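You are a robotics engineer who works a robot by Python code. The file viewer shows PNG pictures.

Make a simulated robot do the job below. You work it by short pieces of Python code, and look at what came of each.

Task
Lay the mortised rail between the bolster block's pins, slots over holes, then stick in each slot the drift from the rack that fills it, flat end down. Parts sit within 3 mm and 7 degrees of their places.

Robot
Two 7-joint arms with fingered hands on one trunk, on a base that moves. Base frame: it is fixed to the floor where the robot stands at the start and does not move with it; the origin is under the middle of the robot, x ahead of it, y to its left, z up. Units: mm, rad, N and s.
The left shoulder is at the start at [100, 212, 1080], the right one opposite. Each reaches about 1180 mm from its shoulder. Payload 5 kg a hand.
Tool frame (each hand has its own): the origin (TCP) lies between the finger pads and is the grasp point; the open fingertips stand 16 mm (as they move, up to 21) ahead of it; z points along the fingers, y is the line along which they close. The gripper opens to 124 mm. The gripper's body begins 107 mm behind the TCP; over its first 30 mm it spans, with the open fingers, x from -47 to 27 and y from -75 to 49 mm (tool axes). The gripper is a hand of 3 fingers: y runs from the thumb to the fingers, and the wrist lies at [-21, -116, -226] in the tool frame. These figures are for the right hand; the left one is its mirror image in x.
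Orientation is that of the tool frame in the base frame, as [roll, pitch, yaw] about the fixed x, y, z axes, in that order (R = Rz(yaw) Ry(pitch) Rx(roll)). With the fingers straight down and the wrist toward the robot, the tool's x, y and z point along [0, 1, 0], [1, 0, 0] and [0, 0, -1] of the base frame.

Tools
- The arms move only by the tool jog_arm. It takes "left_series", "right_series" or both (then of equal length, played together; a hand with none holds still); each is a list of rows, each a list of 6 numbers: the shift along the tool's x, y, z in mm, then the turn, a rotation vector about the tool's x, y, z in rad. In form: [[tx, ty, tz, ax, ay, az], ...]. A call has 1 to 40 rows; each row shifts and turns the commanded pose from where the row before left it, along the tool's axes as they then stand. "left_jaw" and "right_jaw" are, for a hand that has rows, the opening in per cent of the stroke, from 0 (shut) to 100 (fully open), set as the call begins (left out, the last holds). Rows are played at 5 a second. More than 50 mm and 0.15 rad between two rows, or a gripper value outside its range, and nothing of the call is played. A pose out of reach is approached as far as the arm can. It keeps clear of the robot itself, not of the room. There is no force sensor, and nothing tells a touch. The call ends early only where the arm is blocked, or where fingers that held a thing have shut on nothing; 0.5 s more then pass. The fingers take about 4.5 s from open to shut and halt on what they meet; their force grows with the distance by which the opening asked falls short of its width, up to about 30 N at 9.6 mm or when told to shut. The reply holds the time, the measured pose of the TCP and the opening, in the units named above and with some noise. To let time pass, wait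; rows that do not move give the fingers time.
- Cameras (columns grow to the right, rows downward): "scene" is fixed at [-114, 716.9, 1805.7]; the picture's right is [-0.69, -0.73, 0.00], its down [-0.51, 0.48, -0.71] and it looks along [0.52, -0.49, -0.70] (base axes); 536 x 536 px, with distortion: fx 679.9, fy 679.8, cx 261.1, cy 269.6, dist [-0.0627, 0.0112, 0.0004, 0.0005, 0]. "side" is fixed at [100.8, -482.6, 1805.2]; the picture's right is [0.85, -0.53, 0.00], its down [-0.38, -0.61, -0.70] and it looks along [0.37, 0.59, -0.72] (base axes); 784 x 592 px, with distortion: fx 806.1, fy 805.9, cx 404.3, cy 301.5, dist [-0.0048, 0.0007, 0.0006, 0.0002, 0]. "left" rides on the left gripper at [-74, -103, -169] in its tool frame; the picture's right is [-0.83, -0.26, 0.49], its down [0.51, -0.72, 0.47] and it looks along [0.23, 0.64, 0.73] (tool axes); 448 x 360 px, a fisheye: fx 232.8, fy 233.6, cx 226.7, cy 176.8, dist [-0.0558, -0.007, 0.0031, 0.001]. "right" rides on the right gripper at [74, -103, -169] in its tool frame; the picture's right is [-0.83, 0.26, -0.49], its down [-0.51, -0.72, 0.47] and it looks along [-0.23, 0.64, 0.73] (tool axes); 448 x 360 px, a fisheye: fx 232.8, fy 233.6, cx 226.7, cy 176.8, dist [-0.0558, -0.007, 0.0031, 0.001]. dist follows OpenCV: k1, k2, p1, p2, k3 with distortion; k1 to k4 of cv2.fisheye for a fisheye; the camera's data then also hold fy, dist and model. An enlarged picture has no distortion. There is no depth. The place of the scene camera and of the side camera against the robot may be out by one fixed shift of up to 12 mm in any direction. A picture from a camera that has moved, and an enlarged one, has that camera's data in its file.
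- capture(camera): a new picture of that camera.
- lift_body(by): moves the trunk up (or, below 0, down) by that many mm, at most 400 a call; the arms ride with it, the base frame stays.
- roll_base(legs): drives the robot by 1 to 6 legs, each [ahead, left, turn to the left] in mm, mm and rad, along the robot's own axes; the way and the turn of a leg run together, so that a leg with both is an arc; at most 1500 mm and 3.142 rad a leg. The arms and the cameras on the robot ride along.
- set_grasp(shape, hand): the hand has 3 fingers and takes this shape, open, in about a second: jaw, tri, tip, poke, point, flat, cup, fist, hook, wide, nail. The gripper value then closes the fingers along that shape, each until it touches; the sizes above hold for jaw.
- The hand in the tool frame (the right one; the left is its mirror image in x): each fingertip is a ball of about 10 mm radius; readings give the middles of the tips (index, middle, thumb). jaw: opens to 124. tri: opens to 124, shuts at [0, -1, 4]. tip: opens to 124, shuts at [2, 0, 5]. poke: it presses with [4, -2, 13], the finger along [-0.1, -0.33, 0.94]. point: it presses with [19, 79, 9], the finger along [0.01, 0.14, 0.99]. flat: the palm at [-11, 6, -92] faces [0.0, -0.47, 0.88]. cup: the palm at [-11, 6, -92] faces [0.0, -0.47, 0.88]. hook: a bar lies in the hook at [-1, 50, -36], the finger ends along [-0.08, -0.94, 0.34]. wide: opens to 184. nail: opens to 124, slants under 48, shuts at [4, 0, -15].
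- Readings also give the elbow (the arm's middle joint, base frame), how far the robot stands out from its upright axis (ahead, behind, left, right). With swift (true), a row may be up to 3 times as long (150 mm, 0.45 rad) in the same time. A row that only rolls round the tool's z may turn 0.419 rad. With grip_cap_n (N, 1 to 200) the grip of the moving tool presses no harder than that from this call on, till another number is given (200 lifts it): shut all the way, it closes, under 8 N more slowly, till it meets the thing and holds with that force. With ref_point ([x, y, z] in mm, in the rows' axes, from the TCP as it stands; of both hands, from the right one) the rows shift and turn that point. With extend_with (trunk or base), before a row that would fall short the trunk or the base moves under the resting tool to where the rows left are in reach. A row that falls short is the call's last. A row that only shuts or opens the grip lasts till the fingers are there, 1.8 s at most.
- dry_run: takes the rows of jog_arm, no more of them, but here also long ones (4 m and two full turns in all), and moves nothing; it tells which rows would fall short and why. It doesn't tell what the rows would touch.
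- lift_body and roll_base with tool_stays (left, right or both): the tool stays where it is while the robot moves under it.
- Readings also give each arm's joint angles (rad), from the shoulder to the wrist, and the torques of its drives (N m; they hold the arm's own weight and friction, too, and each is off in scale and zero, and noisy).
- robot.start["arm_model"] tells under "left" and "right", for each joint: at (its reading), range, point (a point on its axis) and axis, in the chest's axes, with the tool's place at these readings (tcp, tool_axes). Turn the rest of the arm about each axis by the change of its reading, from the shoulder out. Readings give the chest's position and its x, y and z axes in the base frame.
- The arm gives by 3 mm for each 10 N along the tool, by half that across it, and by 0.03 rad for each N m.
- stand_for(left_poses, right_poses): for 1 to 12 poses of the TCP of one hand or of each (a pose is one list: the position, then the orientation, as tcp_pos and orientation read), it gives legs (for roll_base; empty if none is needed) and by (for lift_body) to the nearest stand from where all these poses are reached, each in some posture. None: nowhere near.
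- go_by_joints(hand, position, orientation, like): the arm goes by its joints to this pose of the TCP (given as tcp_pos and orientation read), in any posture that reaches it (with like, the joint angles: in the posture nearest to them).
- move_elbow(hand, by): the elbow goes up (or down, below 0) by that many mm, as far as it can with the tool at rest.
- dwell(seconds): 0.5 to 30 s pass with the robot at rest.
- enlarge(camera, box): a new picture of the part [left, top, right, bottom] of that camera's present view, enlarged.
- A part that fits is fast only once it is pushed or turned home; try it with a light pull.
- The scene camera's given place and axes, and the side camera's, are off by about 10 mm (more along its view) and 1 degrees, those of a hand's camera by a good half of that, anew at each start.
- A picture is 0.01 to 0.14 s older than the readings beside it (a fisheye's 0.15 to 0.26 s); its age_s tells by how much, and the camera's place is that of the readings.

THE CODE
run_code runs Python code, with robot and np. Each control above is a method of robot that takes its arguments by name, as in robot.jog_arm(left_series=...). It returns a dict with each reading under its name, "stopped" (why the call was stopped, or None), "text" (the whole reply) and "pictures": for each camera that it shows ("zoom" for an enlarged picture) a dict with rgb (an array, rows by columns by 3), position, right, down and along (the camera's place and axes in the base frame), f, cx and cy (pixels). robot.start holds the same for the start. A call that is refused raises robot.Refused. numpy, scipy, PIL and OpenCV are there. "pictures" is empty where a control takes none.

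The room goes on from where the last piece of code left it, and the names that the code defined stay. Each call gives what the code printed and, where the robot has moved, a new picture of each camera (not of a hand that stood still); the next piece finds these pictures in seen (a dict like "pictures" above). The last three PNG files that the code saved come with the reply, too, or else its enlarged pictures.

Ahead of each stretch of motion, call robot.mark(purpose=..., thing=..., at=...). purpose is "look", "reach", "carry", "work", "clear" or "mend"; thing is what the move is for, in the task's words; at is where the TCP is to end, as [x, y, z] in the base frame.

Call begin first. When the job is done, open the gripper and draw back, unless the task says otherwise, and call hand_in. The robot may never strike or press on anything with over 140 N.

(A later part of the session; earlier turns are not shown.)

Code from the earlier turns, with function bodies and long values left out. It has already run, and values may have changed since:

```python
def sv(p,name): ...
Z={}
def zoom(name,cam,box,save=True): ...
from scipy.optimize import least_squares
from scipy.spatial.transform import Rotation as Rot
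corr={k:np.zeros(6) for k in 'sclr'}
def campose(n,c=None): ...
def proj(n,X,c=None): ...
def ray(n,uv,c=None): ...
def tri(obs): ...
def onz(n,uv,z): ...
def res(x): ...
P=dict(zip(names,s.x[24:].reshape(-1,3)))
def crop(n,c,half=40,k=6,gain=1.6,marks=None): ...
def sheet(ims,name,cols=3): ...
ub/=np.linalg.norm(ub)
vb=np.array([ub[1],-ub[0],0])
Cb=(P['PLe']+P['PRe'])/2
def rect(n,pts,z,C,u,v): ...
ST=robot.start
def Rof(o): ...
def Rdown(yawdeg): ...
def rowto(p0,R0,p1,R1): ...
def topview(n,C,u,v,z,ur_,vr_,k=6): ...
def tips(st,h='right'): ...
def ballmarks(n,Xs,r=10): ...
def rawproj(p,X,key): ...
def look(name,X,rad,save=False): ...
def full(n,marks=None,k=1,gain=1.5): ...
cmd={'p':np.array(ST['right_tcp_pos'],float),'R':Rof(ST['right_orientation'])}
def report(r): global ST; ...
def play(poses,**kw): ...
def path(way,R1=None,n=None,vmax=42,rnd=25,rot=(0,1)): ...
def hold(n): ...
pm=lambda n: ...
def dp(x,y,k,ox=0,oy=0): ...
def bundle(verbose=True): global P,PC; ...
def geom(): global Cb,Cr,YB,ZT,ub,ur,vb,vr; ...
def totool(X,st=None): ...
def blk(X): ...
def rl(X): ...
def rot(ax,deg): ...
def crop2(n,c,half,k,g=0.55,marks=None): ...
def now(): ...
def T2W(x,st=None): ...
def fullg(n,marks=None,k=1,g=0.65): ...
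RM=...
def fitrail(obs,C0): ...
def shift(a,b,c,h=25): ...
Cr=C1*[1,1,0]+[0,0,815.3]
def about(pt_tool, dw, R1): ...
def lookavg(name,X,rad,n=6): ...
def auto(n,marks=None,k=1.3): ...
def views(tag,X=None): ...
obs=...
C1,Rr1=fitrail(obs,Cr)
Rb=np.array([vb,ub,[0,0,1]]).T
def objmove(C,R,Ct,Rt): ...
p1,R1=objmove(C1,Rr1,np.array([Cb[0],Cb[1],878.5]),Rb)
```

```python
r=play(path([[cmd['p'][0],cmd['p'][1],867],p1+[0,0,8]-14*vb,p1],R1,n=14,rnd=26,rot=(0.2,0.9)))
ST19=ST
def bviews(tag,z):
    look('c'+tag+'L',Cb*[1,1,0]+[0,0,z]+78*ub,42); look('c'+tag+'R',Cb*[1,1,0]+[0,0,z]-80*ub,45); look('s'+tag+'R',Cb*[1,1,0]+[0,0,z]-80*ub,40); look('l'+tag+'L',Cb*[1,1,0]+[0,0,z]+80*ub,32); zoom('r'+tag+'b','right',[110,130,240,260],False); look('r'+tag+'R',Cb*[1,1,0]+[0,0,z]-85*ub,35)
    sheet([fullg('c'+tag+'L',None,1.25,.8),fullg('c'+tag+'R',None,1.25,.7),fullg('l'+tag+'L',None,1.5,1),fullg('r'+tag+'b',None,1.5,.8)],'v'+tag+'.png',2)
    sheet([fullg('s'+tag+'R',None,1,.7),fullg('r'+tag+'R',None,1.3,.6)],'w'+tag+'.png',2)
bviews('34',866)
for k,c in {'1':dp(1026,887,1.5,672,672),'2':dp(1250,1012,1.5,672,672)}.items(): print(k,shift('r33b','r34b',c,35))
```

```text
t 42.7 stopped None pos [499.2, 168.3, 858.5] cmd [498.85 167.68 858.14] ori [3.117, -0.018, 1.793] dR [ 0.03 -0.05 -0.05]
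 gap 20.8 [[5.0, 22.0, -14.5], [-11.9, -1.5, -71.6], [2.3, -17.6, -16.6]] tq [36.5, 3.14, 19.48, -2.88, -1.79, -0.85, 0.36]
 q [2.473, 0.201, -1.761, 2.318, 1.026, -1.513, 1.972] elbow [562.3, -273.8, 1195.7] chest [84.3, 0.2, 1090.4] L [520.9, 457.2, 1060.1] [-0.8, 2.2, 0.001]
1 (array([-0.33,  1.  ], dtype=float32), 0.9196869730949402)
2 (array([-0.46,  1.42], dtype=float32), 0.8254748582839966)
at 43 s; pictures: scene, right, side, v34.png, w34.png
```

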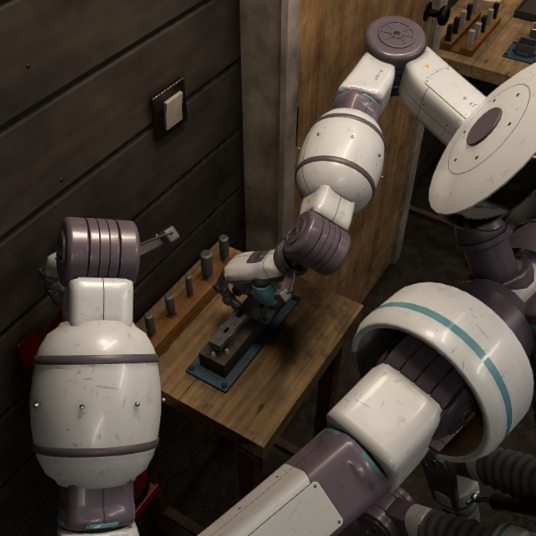

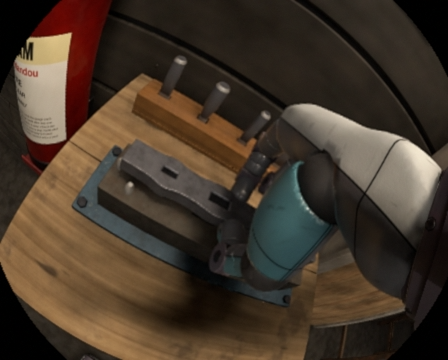

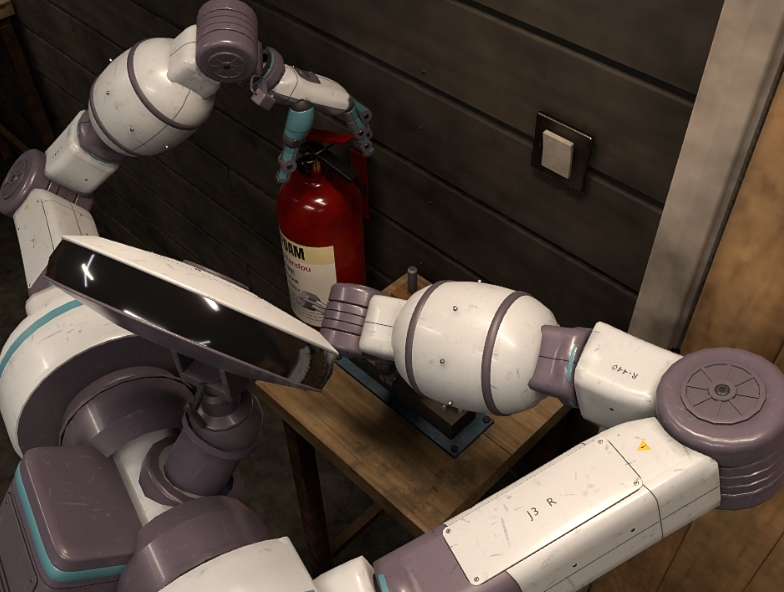

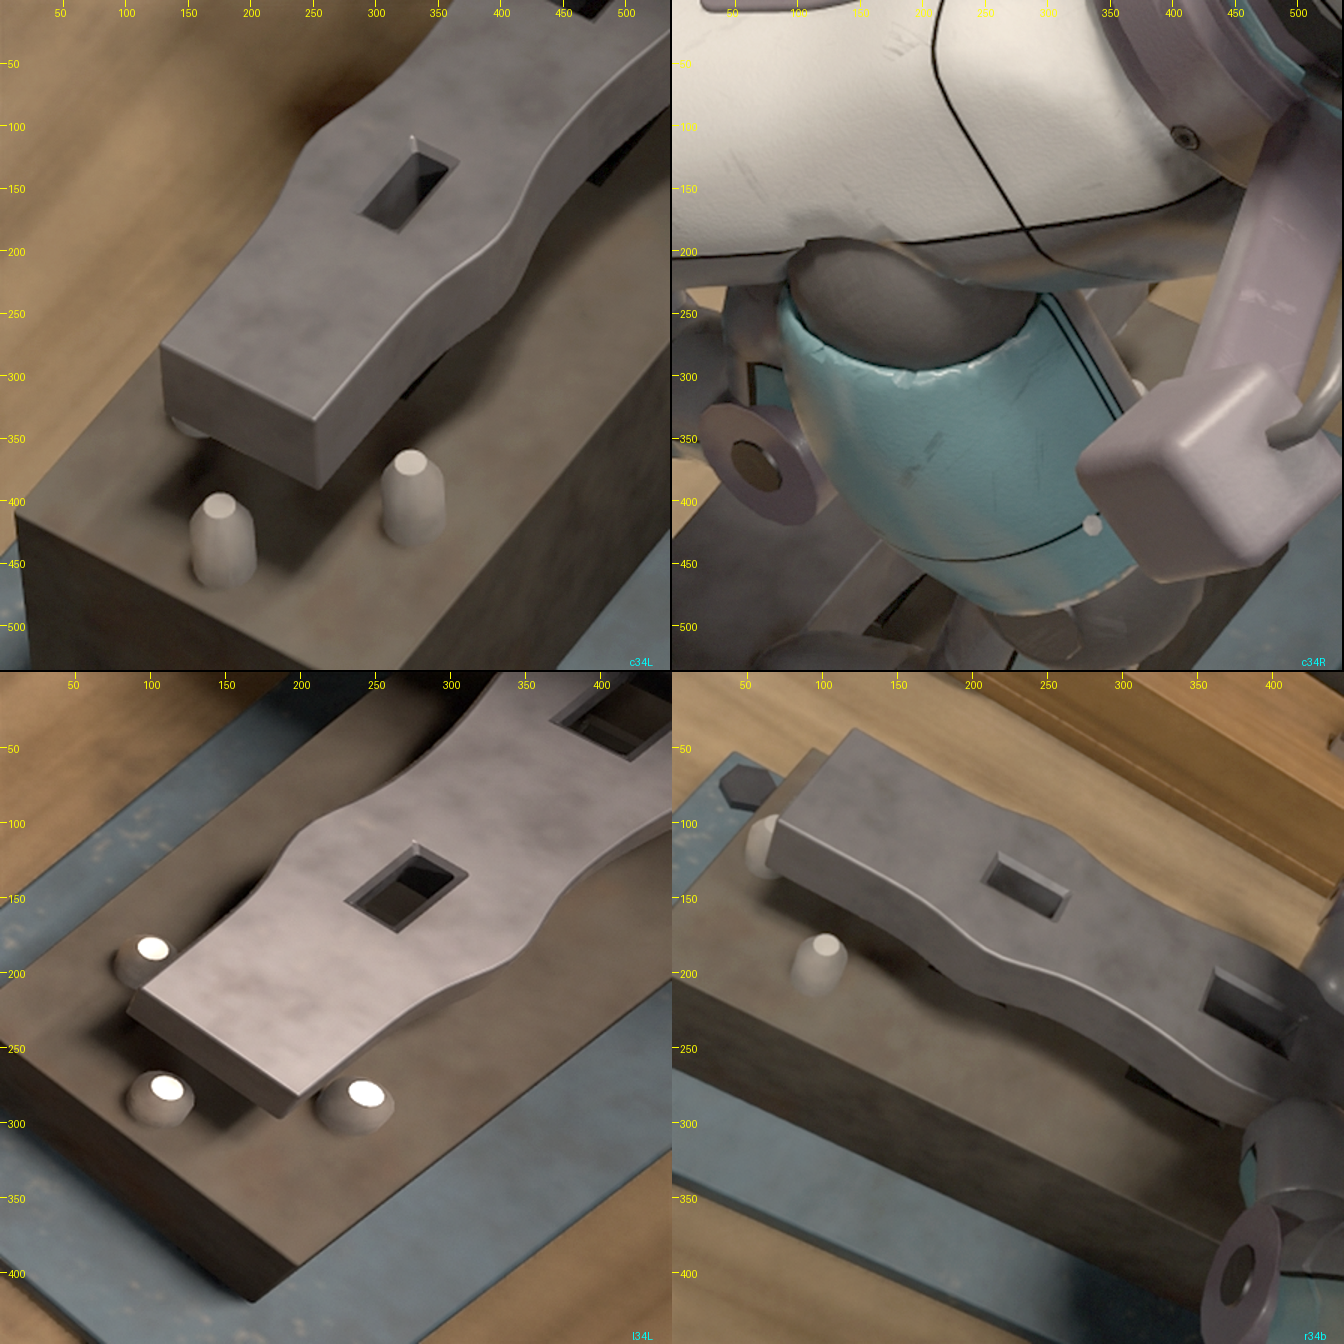

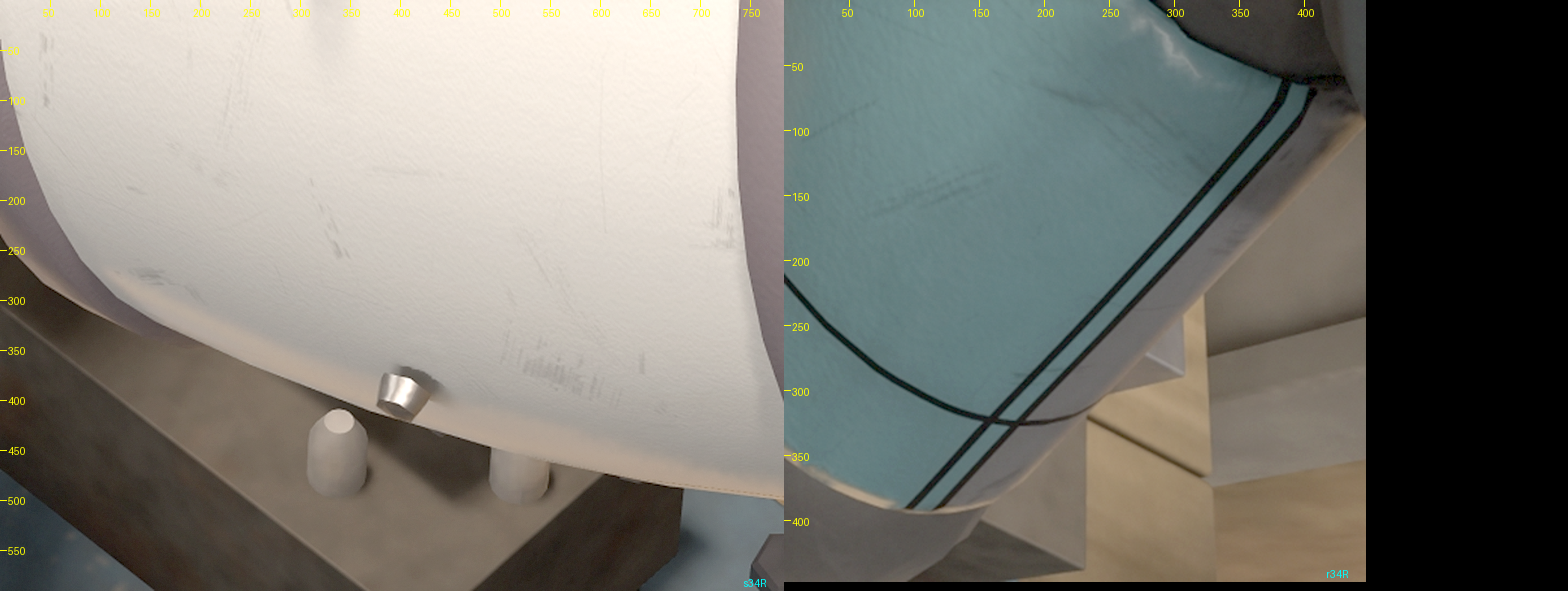

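```python
look('c34M',Cb*[1,1,0]+[0,0,878]+5*ub,42); look('l34M',Cb*[1,1,0]+[0,0,878]+15*ub,30)
GC={}
def campose(n,c=None):
    p=Z[n]; c=(corr[n[0]]+GC.get(n,0)) if c is None else c
    R=np.array([p['right'],p['down'],p['along']]).T
    U,_,Vt=np.linalg.svd(R); R=U@Vt
    return np.array(p['position'])+R@c[:3], R@Rot.from_rotvec(c[3:]).as_matrix()
def anchor(ns,obs,sp=1.0,sr=0.003):
    f=lambda x: np.concatenate([(proj(n,P[k] if isinstance(k,str) else k,corr[n[0]]+x)-uv)/0.7 for n,k,uv in obs]+[x[:3]/sp,x[3:]/sr])
    s=least_squares(f,np.zeros(6),x_scale='jac')
    for n in ns: GC[n]=s.x
    print('anchor',ns,s.x[:3],np.degrees(s.x[3:]),'res',np.round(s.fun[:-6]*.7,1))
anchor(['c34L','c34M'],[('c34L','PLe',dp(220,505,1.25)),('c34L','PLn',dp(410.5,462.5,1.25))],0.5,0.0002)
anchor(['l34L','l34M'],[('l34L','PLe',dp(167,1088,1.5,0,672)),('l34L','PLf',dp(152.5,948.5,1.5,0,672)),('l34L','PLn',dp(366,1093.5,1.5,0,672)),('l34L','BLn',dp(298,1267,1.5,0,672))])
zoom('r34c','right',[65,175,125,235],False); zoom('r34d','right',[262,255,322,315],False)
sheet([fullg('c34M',None,1.25,.6),fullg('l34M',None,1.5,.7),fullg('r34c',pm('r34c'),1.5,.8),fullg('r34d',pm('r34d'),1.5,.7)],'x34.png',2)
```

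```text
anchor ['c34L', 'c34M'] [-0.07  0.14 -0.04] [-0. -0. -0.] res [-0.3  0.3  0.3 -0.2]
anchor ['l34L', 'l34M'] [0.13 0.12 0.46] [ 0.02 -0.03  0.01] res [-0.4  0.1  0.2  0.2 -0.   0.3  0.2 -0.6]
at 43 s; pictures: x34.png
```

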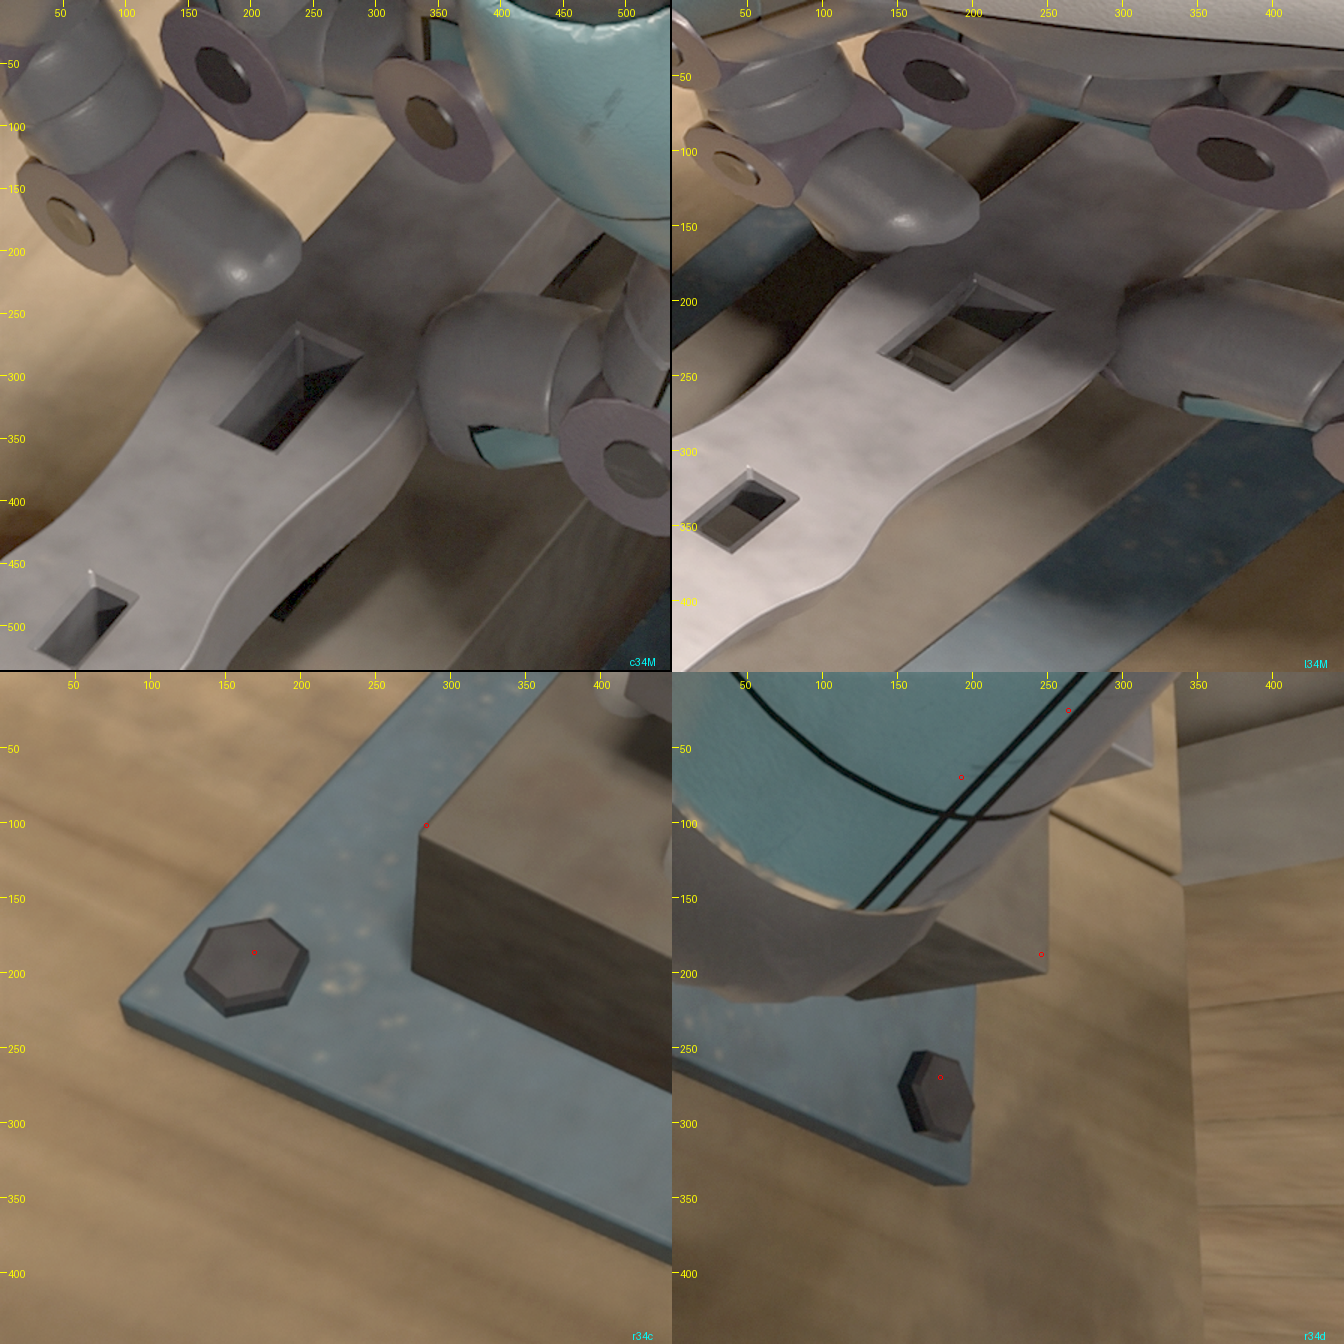

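```python
anchor(['r34b','r34c','r34d','r34R'],[('r34b','PLn',dp(826,944.5,1.5,672,672)),('r34b','BLf',dp(813,747,1.5,672,672)),('r34b','hLf',dp(749,784,1.5,672,672)),('r34c','BLn',dp(419,831,1.5,0,672)),('r34c','hLn',dp(247,962,1.5,0,672)),('r34d','BRn',dp(1049,974,1.5,672,672)),('r34d','hRn',dp(943,1097,1.5,672,672))],1.5,0.005)
obs=[('c34L','Lf',dp(160,346,1.25)),('c34L','Ln',dp(315,420,1.25)),('c34L','Lnb',dp(319,490,1.25)),('c34L','Lfb',dp(165,415,1.25)),('c34L','1Lf',dp(353,211,1.25)),('c34L','1Ln',dp(399,234,1.25)),('c34L','1Rn',dp(461,160,1.25)),('c34L','1Rf',dp(412,135,1.25)),
('c34M','2Lf',dp(211,424,1.25)),('c34M','2Ln',dp(277,454,1.25)),('c34M','2Rn',dp(364,354,1.25)),('c34M','2Rf',dp(297,321,1.25)),
('l34L','Lf',dp(141,989,1.5,0,672)),('l34L','Ln',dp(301,1097,1.5,0,672)),('l34L','Lnb',dp(282,1118,1.5,0,672)),('l34L','Lfb',dp(126,1012,1.5,0,672)),('l34L','1Lf',dp(343,901,1.5,0,672)),('l34L','1Ln',dp(398,934,1.5,0,672)),('l34L','1Rn',dp(470,875,1.5,0,672)),('l34L','1Rf',dp(414,840,1.5,0,672)),
('l34M','2Lf',dp(876,353,1.5,672)),('l34M','2Ln',dp(953,392,1.5,672)),('l34M','2Rn',dp(1057,311,1.5,672)),('l34M','2Rf',dp(976,271,1.5,672)),
('r34b','Lf',dp(854,728,1.5,672,672)),('r34b','Ln',dp(777,820,1.5,672,672)),('r34b','Lnb',dp(766,865,1.5,672,672)),('r34b','2Lf',dp(1215,967,1.5,672,672)),('r34b','2Ln',dp(1198,1012,1.5,672,672)),('r34b','1Lf',dp(999,851,1.5,672,672)),('r34b','1Rn',dp(1058,922,1.5,672,672)),
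('r34d','Rn',dp(1112,744,1.5,672,672)),('r34d','Rnb',dp(1154,768,1.5,672,672))]
C1,Rr1=fitrail(obs,Cb); print(blk(C1),YB)
for k in (1,-1): print(blk(C1+Rr1@[0,k*99.3,-13]))
print([(n,k,np.round(proj(n,C1+Rr1@RM[k])-uv,1).tolist()) for n,k,uv in obs])
```

```text
anchor ['r34b', 'r34c', 'r34d', 'r34R'] [ 0.06 -0.05  1.54] [ 0.29 -0.08 -0.11] res [ 0.4 -0.5  0.   0.2  0.  -0.2  0.2  1.2 -0.5 -1.  -1.1 -0.1  1.3  0. ]
rail C [500.32 173.2  878.75] yaw,pitch(left up),roll [14.54 -0.02 -0.66] rms 7.47 max 43.9
[  0.15   0.36 878.75] 13.704327620206312
[ 99.44  -0.94 865.71]
[-99.14   1.96 865.78]
[('c34L', 'Lf', [2.6, 1.4]), ('c34L', 'Ln', [1.4, 3.9]), ('c34L', 'Lnb', [1.5, -0.6]), ('c34L', 'Lfb', [2.9, -2.1]), ('c34L', '1Lf', [-3.1, 1.0]), ('c34L', '1Ln', [0.2, 2.3]), ('c34L', '1Rn', [1.5, 0.6]), ('c34L', '1Rf', [0.9, 1.2]), ('c34M', '2Lf', [-3.8, -3.3]), ('c34M', '2Ln', [-0.6, -0.5]), ('c34M', '2Rn', [0.6, -5.3]), ('c34M', '2Rf', [-1.5, -5.1]), ('l34L', 'Lf', [0.6, 1.5]), ('l34L', 'Ln', [-1.2, 1.5]), ('l34L', 'Lnb', [-1.5, 0.6]), ('l34L', 'Lfb', [2.0, 1.0]), ('l34L', '1Lf', [-0.9, 1.2]), ('l34L', '1Ln', [-0.9, 1.5]), ('l34L', '1Rn', [0.8, -0.0]), ('l34L', '1Rf', [0.4, 1.7]), ('l34M', '2Lf', [-2.4, -1.7]), ('l34M', '2Ln', [-1.6, -1.4]), ('l34M', '2Rn', [-2.4, -3.6]), ('l34M', '2Rf', [-2.7, -2.0]), ('r34b', 'Lf', [-0.6, 1.2]), ('r34b', 'Ln', [0.2, 1.6]), ('r34b', 'Lnb', [0.8, 0.8]), ('r34b', '2Lf', [0.7, -3.8]), ('r34b', '2Ln', [0.9, -3.2]), ('r34b', '1Lf', [-1.2, -1.0]), ('r34b', '1Rn', [-0.4, 1.0]), ('r34d', 'Rn', [38.2, 6.2]), ('r34d', 'Rnb', [-43.9, 3.3])]
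at 43 s; pictures: none, as the robot has not moved
```

```python
obs=obs[:-2]+[('r34d','Rn',dp(1154,768,1.5,672,672))]
C1,Rr1=fitrail(obs,Cb); print(blk(C1),YB)
for k in (1,-1): print(blk(C1+Rr1@[0,k*99.3,-13]))
print([(n,k,np.round(proj(n,C1+Rr1@RM[k])-uv,1).tolist()) for n,k,uv in obs])
C2,Rr2=fitrail(obs[:-1],Cb); print(blk(C2))
```

```text
rail C [499.87 173.02 877.77] yaw,pitch(left up),roll [14.1   0.82  0.51] rms 1.35 max 3.1
[  0.08  -0.12 877.77] 13.704327620206312
[ 99.56  -0.92 866.2 ]
[-99.02   0.44 863.35]
[('c34L', 'Lf', [1.6, -1.1]), ('c34L', 'Ln', [-0.4, 0.3]), ('c34L', 'Lnb', [0.4, -2.6]), ('c34L', 'Lfb', [2.6, -3.1]), ('c34L', '1Lf', [-3.0, 0.6]), ('c34L', '1Ln', [0.0, 1.5]), ('c34L', '1Rn', [2.0, 1.0]), ('c34L', '1Rf', [1.6, 1.9]), ('c34M', '2Lf', [-1.8, -0.2]), ('c34M', '2Ln', [1.1, 2.0]), ('c34M', '2Rn', [3.1, -1.0]), ('c34M', '2Rf', [1.4, -0.3]), ('l34L', 'Lf', [0.1, -0.1]), ('l34L', 'Ln', [-1.9, -0.2]), ('l34L', 'Lnb', [-1.6, 0.3]), ('l34L', 'Lfb', [2.0, 0.8]), ('l34L', '1Lf', [-0.8, 0.8]), ('l34L', '1Ln', [-0.8, 1.0]), ('l34L', '1Rn', [1.1, 0.1]), ('l34L', '1Rf', [0.7, 2.0]), ('l34M', '2Lf', [-1.7, -0.2]), ('l34M', '2Ln', [-0.8, 0.0]), ('l34M', '2Rn', [-1.3, -1.2]), ('l34M', '2Rf', [-1.6, 0.5]), ('r34b', 'Lf', [0.7, 0.2]), ('r34b', 'Ln', [1.3, -1.0]), ('r34b', 'Lnb', [0.4, -1.3]), ('r34b', '2Lf', [-0.4, -1.6]), ('r34b', '2Ln', [-0.1, -1.5]), ('r34b', '1Lf', [-0.7, -0.9]), ('r34b', '1Rn', [-0.5, 1.4]), ('r34d', 'Rn', [0.9, -0.8])]
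rail C [499.87 173.03 877.94] yaw,pitch(left up),roll [14.1   0.69  0.53] rms 1.35 max 3.0
[  0.1   -0.12 877.94]
at 43 s; pictures: none, as the robot has not moved
```

```python
p1,R1=objmove(C1,Rr1,np.array([Cb[0],Cb[1],865.0]),Rb)
r=play(path([p1],R1,n=6,rot=(0,0.3)))
ST20=ST
bviews('35',858)
for k,c in {'1':dp(1026,887,1.5,672,672),'2':dp(1250,1012,1.5,672,672)}.items(): print(k,shift('r34b','r35b',c,35))
```

```text
t 44.1 stopped None pos [499.5, 168.0, 852.4] cmd [499.19 167.41 845.42] ori [3.106, -0.009, 1.786] dR [ 0.34 -0.08 -0.06]
 gap 21.6 [[4.6, 21.0, -14.8], [-11.9, -1.5, -71.6], [2.3, -17.6, -16.6]] tq [30.68, 2.02, 12.78, -1.98, -0.24, -0.33, 0.13]
 q [2.464, 0.188, -1.775, 2.316, 1.009, -1.531, 1.988] elbow [564.1, -263.0, 1196.0] chest [83.8, -1.1, 1090.7] L [520.0, 456.8, 1060.5] [-0.8, 2.2, 0.001]
1 (array([ 2.83, -4.93], dtype=float32), 0.9890518188476562)
2 (array([ 0.98, -2.05], dtype=float32), 0.9863631725311279)
at 44 s; pictures: scene, right, side, v35.png, w35.png
```

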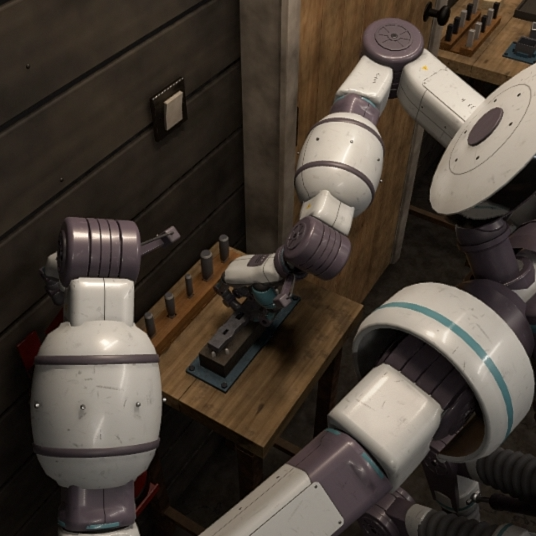

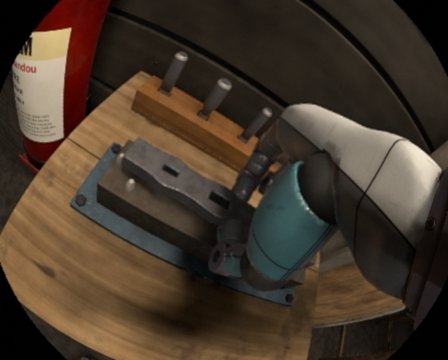

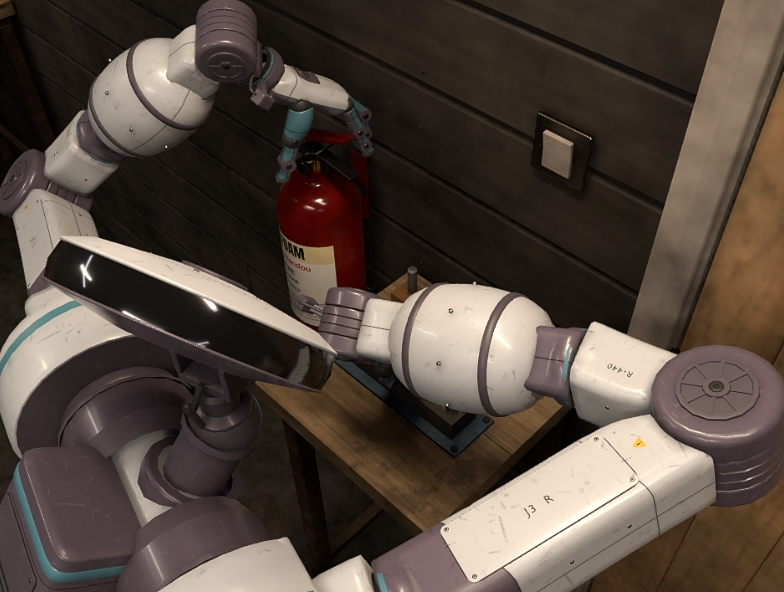

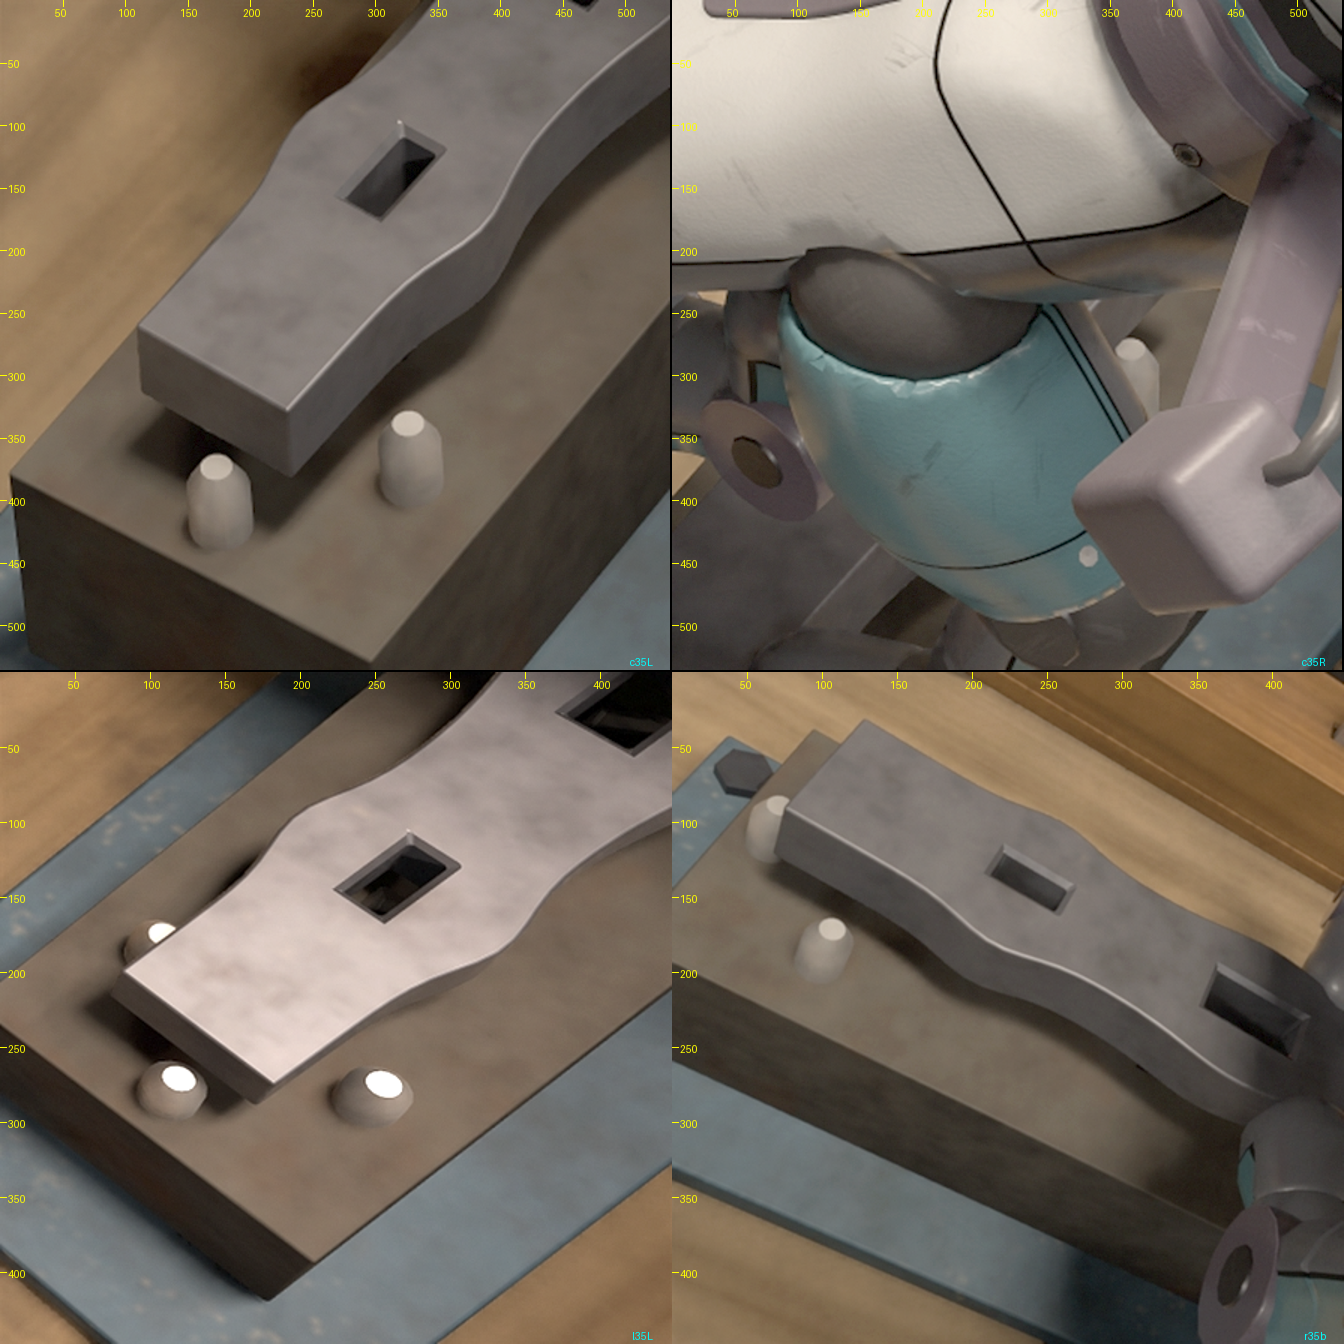

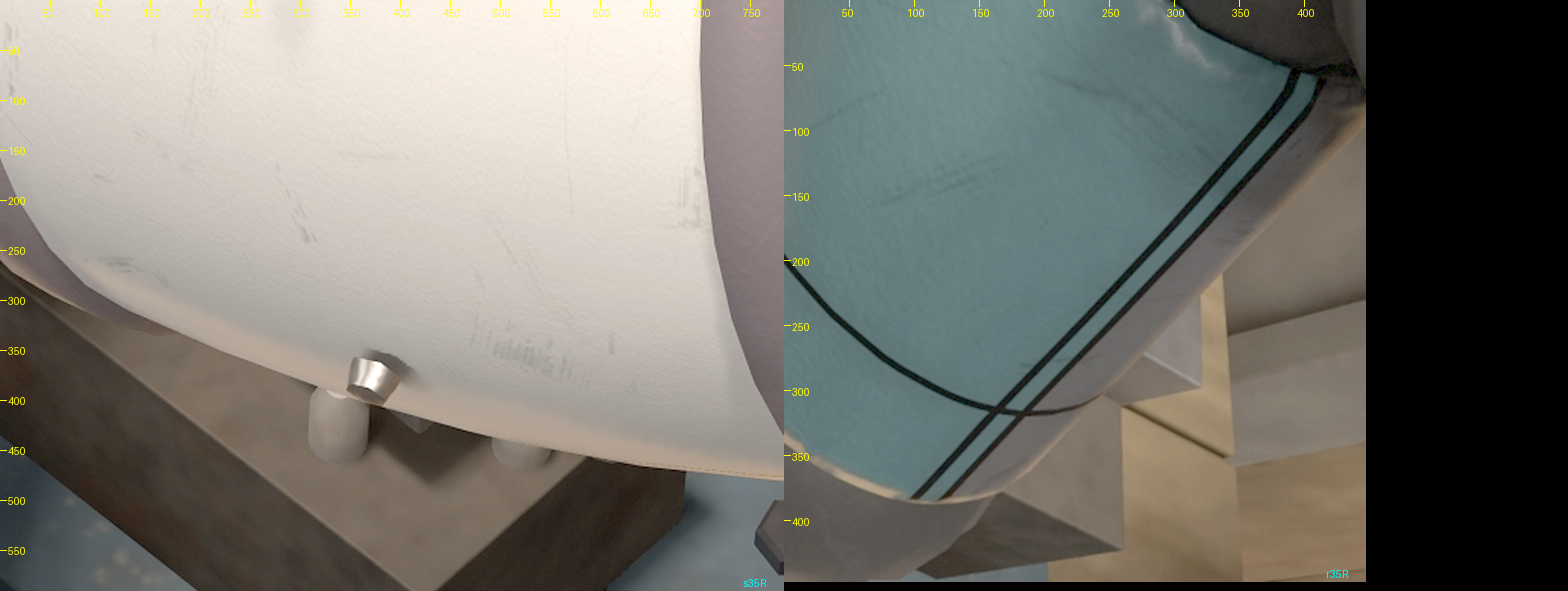

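```python
anchor(['c35L'],[('c35L','PLe',dp(217,466,1.25)),('c35L','PLn',dp(408,423.5,1.25))],0.5,0.0002)
anchor(['l35L'],[('l35L','PLe',dp(178.5,1078.5,1.5,0,672)),('l35L','PLn',dp(384,1084,1.5,0,672)),('l35L','BLn',dp(314,1262,1.5,0,672))])
anchor(['r35b','r35R'],[('r35b','PLn',dp(832,929,1.5,672,672)),('r35b','BLf',dp(813,729,1.5,672,672)),('r35b','hLf',dp(744,769,1.5,672,672)),('r35R','BRn',dp(1123,549,1.3,784))],1.5,0.005)
obs=[('c35L','Lf',dp(137,325,1.25)),('c35L','Ln',dp(288,410,1.25)),('c35L','Lnb',dp(291,478,1.25)),('c35L','Lfb',dp(141,393,1.25)),('c35L','1Lf',dp(335,197,1.25)),('c35L','1Ln',dp(381,222,1.25)),('c35L','1Rn',dp(447,148,1.25)),('c35L','1Rf',dp(400,120,1.25)),
('l35L','Lf',dp(124,971,1.5,0,672)),('l35L','Ln',dp(273,1084,1.5,0,672)),('l35L','Lnb',dp(256,1105,1.5,0,672)),('l35L','1Lf',dp(333,889,1.5,0,672)),('l35L','1Ln',dp(385,923,1.5,0,672)),('l35L','1Rn',dp(462,866,1.5,0,672)),('l35L','1Rf',dp(409,829,1.5,0,672)),('l35L','2Lf',dp(554,712,1.5,0,672)),('l35L','2Ln',dp(634,757,1.5,0,672)),
('r35b','Lf',dp(865,719,1.5,672,672)),('r35b','Ln',dp(786,808,1.5,672,672)),('r35b','Lnb',dp(774,854,1.5,672,672)),('r35b','2Lf',dp(1218,963,1.5,672,672)),('r35b','2Ln',dp(1200,1008,1.5,672,672)),
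('r35R','Rn',dp(1201,386,1.3,784)),('s35R','Rnb',(419,433))]
C1,Rr1=fitrail(obs,Cb); print(blk(C1),YB)
for k in (1,-1): print(blk(C1+Rr1@[0,k*99.3,-13]))
print([(n,k,np.round(proj(n,C1+Rr1@RM[k])-uv,1).tolist()) for n,k,uv in obs])
for k in P:
    if k[0]=='P': print(k,blk(P[k]))
```

```text
anchor ['c35L'] [-0.11  0.13 -0.06] [-0. -0. -0.] res [-0.5  0.4  0.5 -0.3]
anchor ['l35L'] [-0.1  -0.1   0.46] [ 0.04 -0.08 -0.01] res [ 0.1 -0.  -0.2  0.3  0.1 -0.2]
anchor ['r35b', 'r35R'] [-0.04  0.    0.06] [ 0.04 -0.05 -0.2 ] res [ 0.1 -0.  -0.1  0.2 -0.  -0.1  0.  -0. ]
rail C [499.54 173.14 872.34] yaw,pitch(left up),roll [11.77 -0.2  -0.86] rms 1.28 max 3.8
[  0.28  -0.42 872.34] 13.704327620206312
[ 99.48   3.12 859.  ]
[-99.01  -3.57 859.69]
[('c35L', 'Lf', [1.6, 0.7]), ('c35L', 'Ln', [-0.7, -0.5]), ('c35L', 'Lnb', [0.3, -3.8]), ('c35L', 'Lfb', [2.7, -2.5]), ('c35L', '1Lf', [-1.8, -0.4]), ('c35L', '1Ln', [0.1, 1.0]), ('c35L', '1Rn', [2.0, 0.8]), ('c35L', '1Rf', [1.1, 2.1]), ('l35L', 'Lf', [-0.2, 0.1]), ('l35L', 'Ln', [-0.2, -0.6]), ('l35L', 'Lnb', [-0.6, -1.4]), ('l35L', '1Lf', [-1.4, 0.8]), ('l35L', '1Ln', [-1.0, 1.5]), ('l35L', '1Rn', [1.0, 0.7]), ('l35L', '1Rf', [0.1, 2.6]), ('l35L', '2Lf', [-1.2, 1.3]), ('l35L', '2Ln', [-1.3, 1.1]), ('r35b', 'Lf', [0.1, 0.9]), ('r35b', 'Ln', [0.3, -0.3]), ('r35b', 'Lnb', [0.7, -1.5]), ('r35b', '2Lf', [-0.6, -0.9]), ('r35b', '2Ln', [-0.8, -1.2]), ('r35R', 'Rn', [0.8, 0.4]), ('s35R', 'Rnb', [0.9, -0.1])]
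PLe [104.02   0.1  858.9 ]
PLf [ 85.55  16.43 858.88]
PLn [ 85.6  -16.4  858.93]
PRf [-85.6   16.32 858.91]
PRn [-85.59 -16.46 858.97]
PRe [-103.98    0.01  858.9 ]
at 44 s; pictures: none, as the robot has not moved
```

```python
robot.mark(purpose='mend',thing='mortised rail',at=[499.3,167.8,840.5])
r=play(path([cmd['p']*[1,1,0]+[0,0,854.2]],n=4))
ST21=ST
def bviews(tag,z=862):
    B=Cb*[1,1,0]+[0,0,z]
    look('c'+tag+'L',B+70*ub,46); look('s'+tag+'R',B-88*ub,30); look('l'+tag+'L',B+76*ub,33); zoom('r'+tag+'b','right',[110,130,240,260],False); zoom('r'+tag+'d','right',[262,252,322,312],False)
    sheet([fullg('c'+tag+'L',None,1.25,.8),fullg('r'+tag+'d',None,1.5,.7),fullg('l'+tag+'L',None,1.5,1),fullg('r'+tag+'b',None,1.5,.8)],'v'+tag+'.png',2)
bviews('36')
for k,c in {'1':dp(1026,887,1.5,672,672),'2':dp(1250,1012,1.5,672,672)}.items(): print(k,shift('r34b','r36b',c,35))
```

```text
t 45.2 stopped None pos [498.8, 167.7, 853.7] cmd [499.19 167.41 854.2 ] ori [3.111, -0.005, 1.785] dR [ 0.05  0.15 -0.12]
 gap 20.3 [[4.6, 21.0, -14.8], [-11.9, -1.5, -71.6], [4.2, -18.0, -16.5]] tq [34.9, 3.71, 19.69, -3.06, -1.69, -0.84, 0.31]
 q [2.477, 0.187, -1.775, 2.316, 1.023, -1.524, 1.986] elbow [562.7, -263.1, 1198.2] chest [85.6, 0.2, 1089.3] L [521.0, 457.1, 1060.0] [-0.8, 2.2, 0.001]
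1 (array([ 1.86, -3.79], dtype=float32), 0.9866359829902649)
2 (array([-0.55, -1.19], dtype=float32), 0.9816386699676514)
at 45 s; pictures: scene, side, v36.png
```

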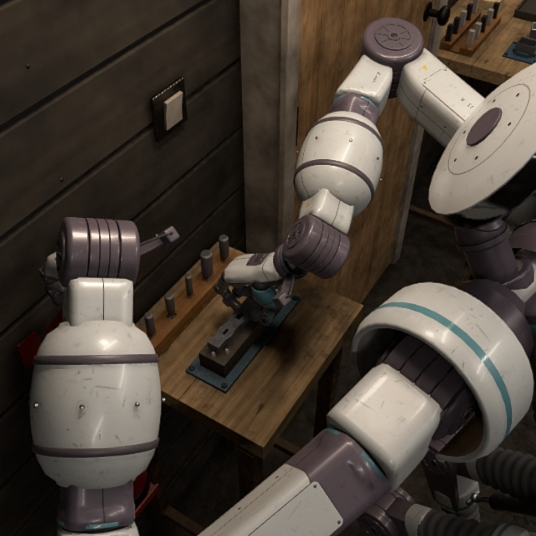

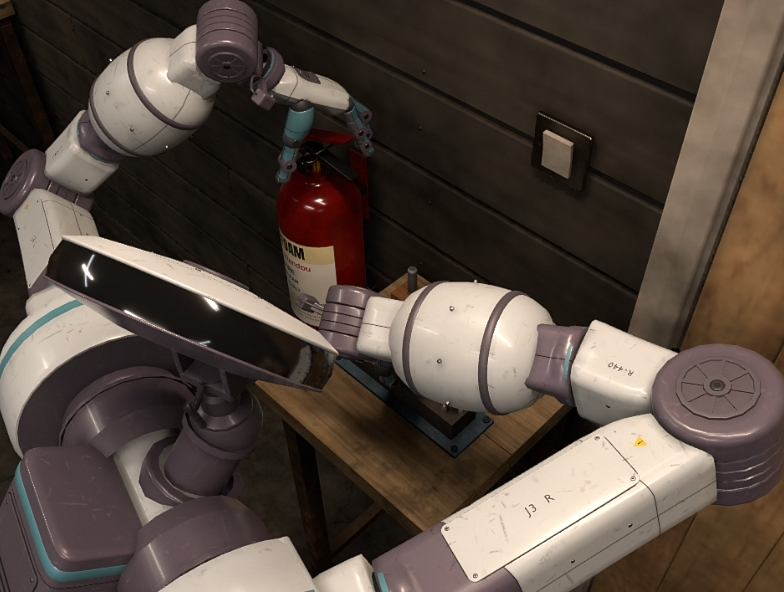

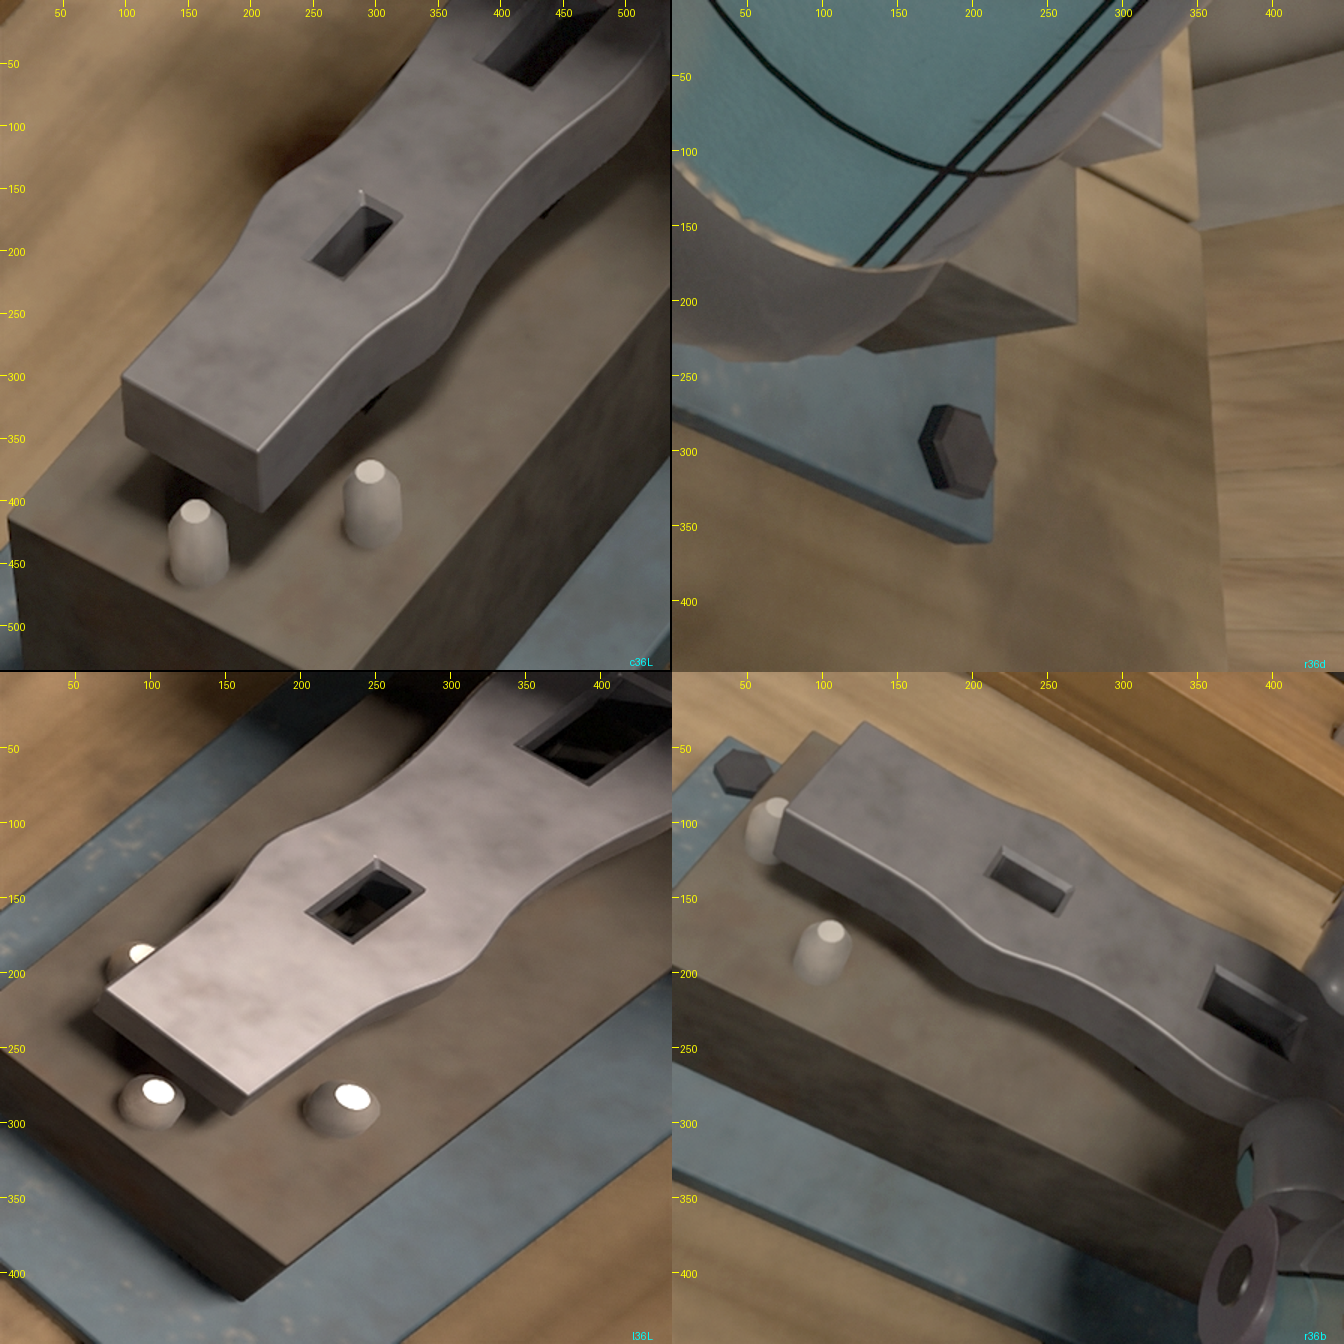

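```python
A36=[('cL','PLe',dp(195.5,510.5,1.25)),('cL','PLn',dp(370,471.5,1.25)),('lL','PLe',dp(158,1091.5,1.5,0,672)),('lL','PLn',dp(352.5,1097,1.5,0,672)),('lL','BLn',dp(286,1265,1.5,0,672)),
('rb','PLn',dp(831,931,1.5,672,672)),('rb','BLf',dp(812,730,1.5,672,672)),('rb','hLf',dp(744,769.5,1.5,672,672)),('rd','BRn',dp(1078,324,1.5,672)),('rd','hRn',dp(965,452,1.5,672))]
O36=[('cL','Lf',dp(121,377,1.25)),('cL','Ln',dp(258,452,1.25)),('cL','Lnb',dp(261,514,1.25)),('cL','Lfb',dp(125,438,1.25)),('cL','1Lf',dp(302,259,1.25)),('cL','1Ln',dp(343,281,1.25)),('cL','1Rn',dp(404,215,1.25)),('cL','1Rf',dp(361,189,1.25)),('cL','2Lf',dp(471,60,1.25)),('cL','2Ln',dp(531,92,1.25)),
('lL','Lf',dp(106,989,1.5,0,672)),('lL','Ln',dp(248,1096,1.5,0,672)),('lL','Lnb',dp(232,1115,1.5,0,672)),('lL','1Lf',dp(304,912,1.5,0,672)),('lL','1Ln',dp(353,945,1.5,0,672)),('lL','1Rn',dp(427,890,1.5,0,672)),('lL','1Rf',dp(376,854,1.5,0,672)),('lL','2Lf',dp(513,745,1.5,0,672)),('lL','2Ln',dp(588,786,1.5,0,672)),
('rb','Lf',dp(864,721,1.5,672,672)),('rb','Ln',dp(785,810,1.5,672,672)),('rb','Lnb',dp(773,855,1.5,672,672)),('rb','2Lf',dp(1215,964,1.5,672,672)),('rb','2Ln',dp(1197,1008,1.5,672,672)),('rd','Rn',dp(1163,148,1.5,672))]
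def nm(s,tag): return s[0]+tag+s[1]
def solve(tag,A,O):
    for cam,ims,sp,sr in (('c',['cL'],.5,.0002),('l',['lL'],1,.003),('r',['rb','rd'],1.5,.005)):
        anchor([nm(s,tag) for s in ims],[(nm(s,tag),k,uv) for s,k,uv in A if s[0]==cam],sp,sr)
    C,R=fitrail([(nm(s,tag),k,uv) for s,k,uv in O],Cb); print('centre',blk(C),'ends',blk(C+R@[0,99.3,-13]),blk(C+R@[0,-99.3,-13])); return C,R
C36,R36=solve('36',A36,O36)
print([(R36.T@(t-C36)) for t in tips(ST)])
look('l36M',C36,24); look('c36M',C36,36); look('r36M',C36,32)
sheet([fullg('l36M',None,1.5,.7),fullg('c36M',None,1.25,.6),fullg('r36M',None,1.5,.6)],'x36.png',2)
```

```text
anchor ['c36L'] [-0.03  0.21 -0.05] [-0. -0. -0.] res [-0.4  0.3  0.3 -0.2]
anchor ['l36L'] [-0.27  0.13  0.26] [-0.03 -0.08  0.01] res [-0.1 -0.  -0.1  0.1  0.2 -0.1]
anchor ['r36b', 'r36d'] [-0.69  1.26  2.56] [ 0.1  -0.01 -0.12] res [-0.1  0.1  0.3  0.3 -0.2 -0.4 -0.8  0.2  0.8 -0.2]
rail C [499.77 173.25 872.98] yaw,pitch(left up),roll [11.87  0.06 -0.8 ] rms 1.42 max 3.6
centre [  0.34  -0.16 872.98] ends [ 99.59   3.19 860.08] [-98.91  -3.16 859.88]
[array([18.36, -0.57, -4.08]), array([ -4.96, -17.46,  52.27]), array([-20.66,  -1.25,  -3.03])]
at 45 s; pictures: x36.png
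```

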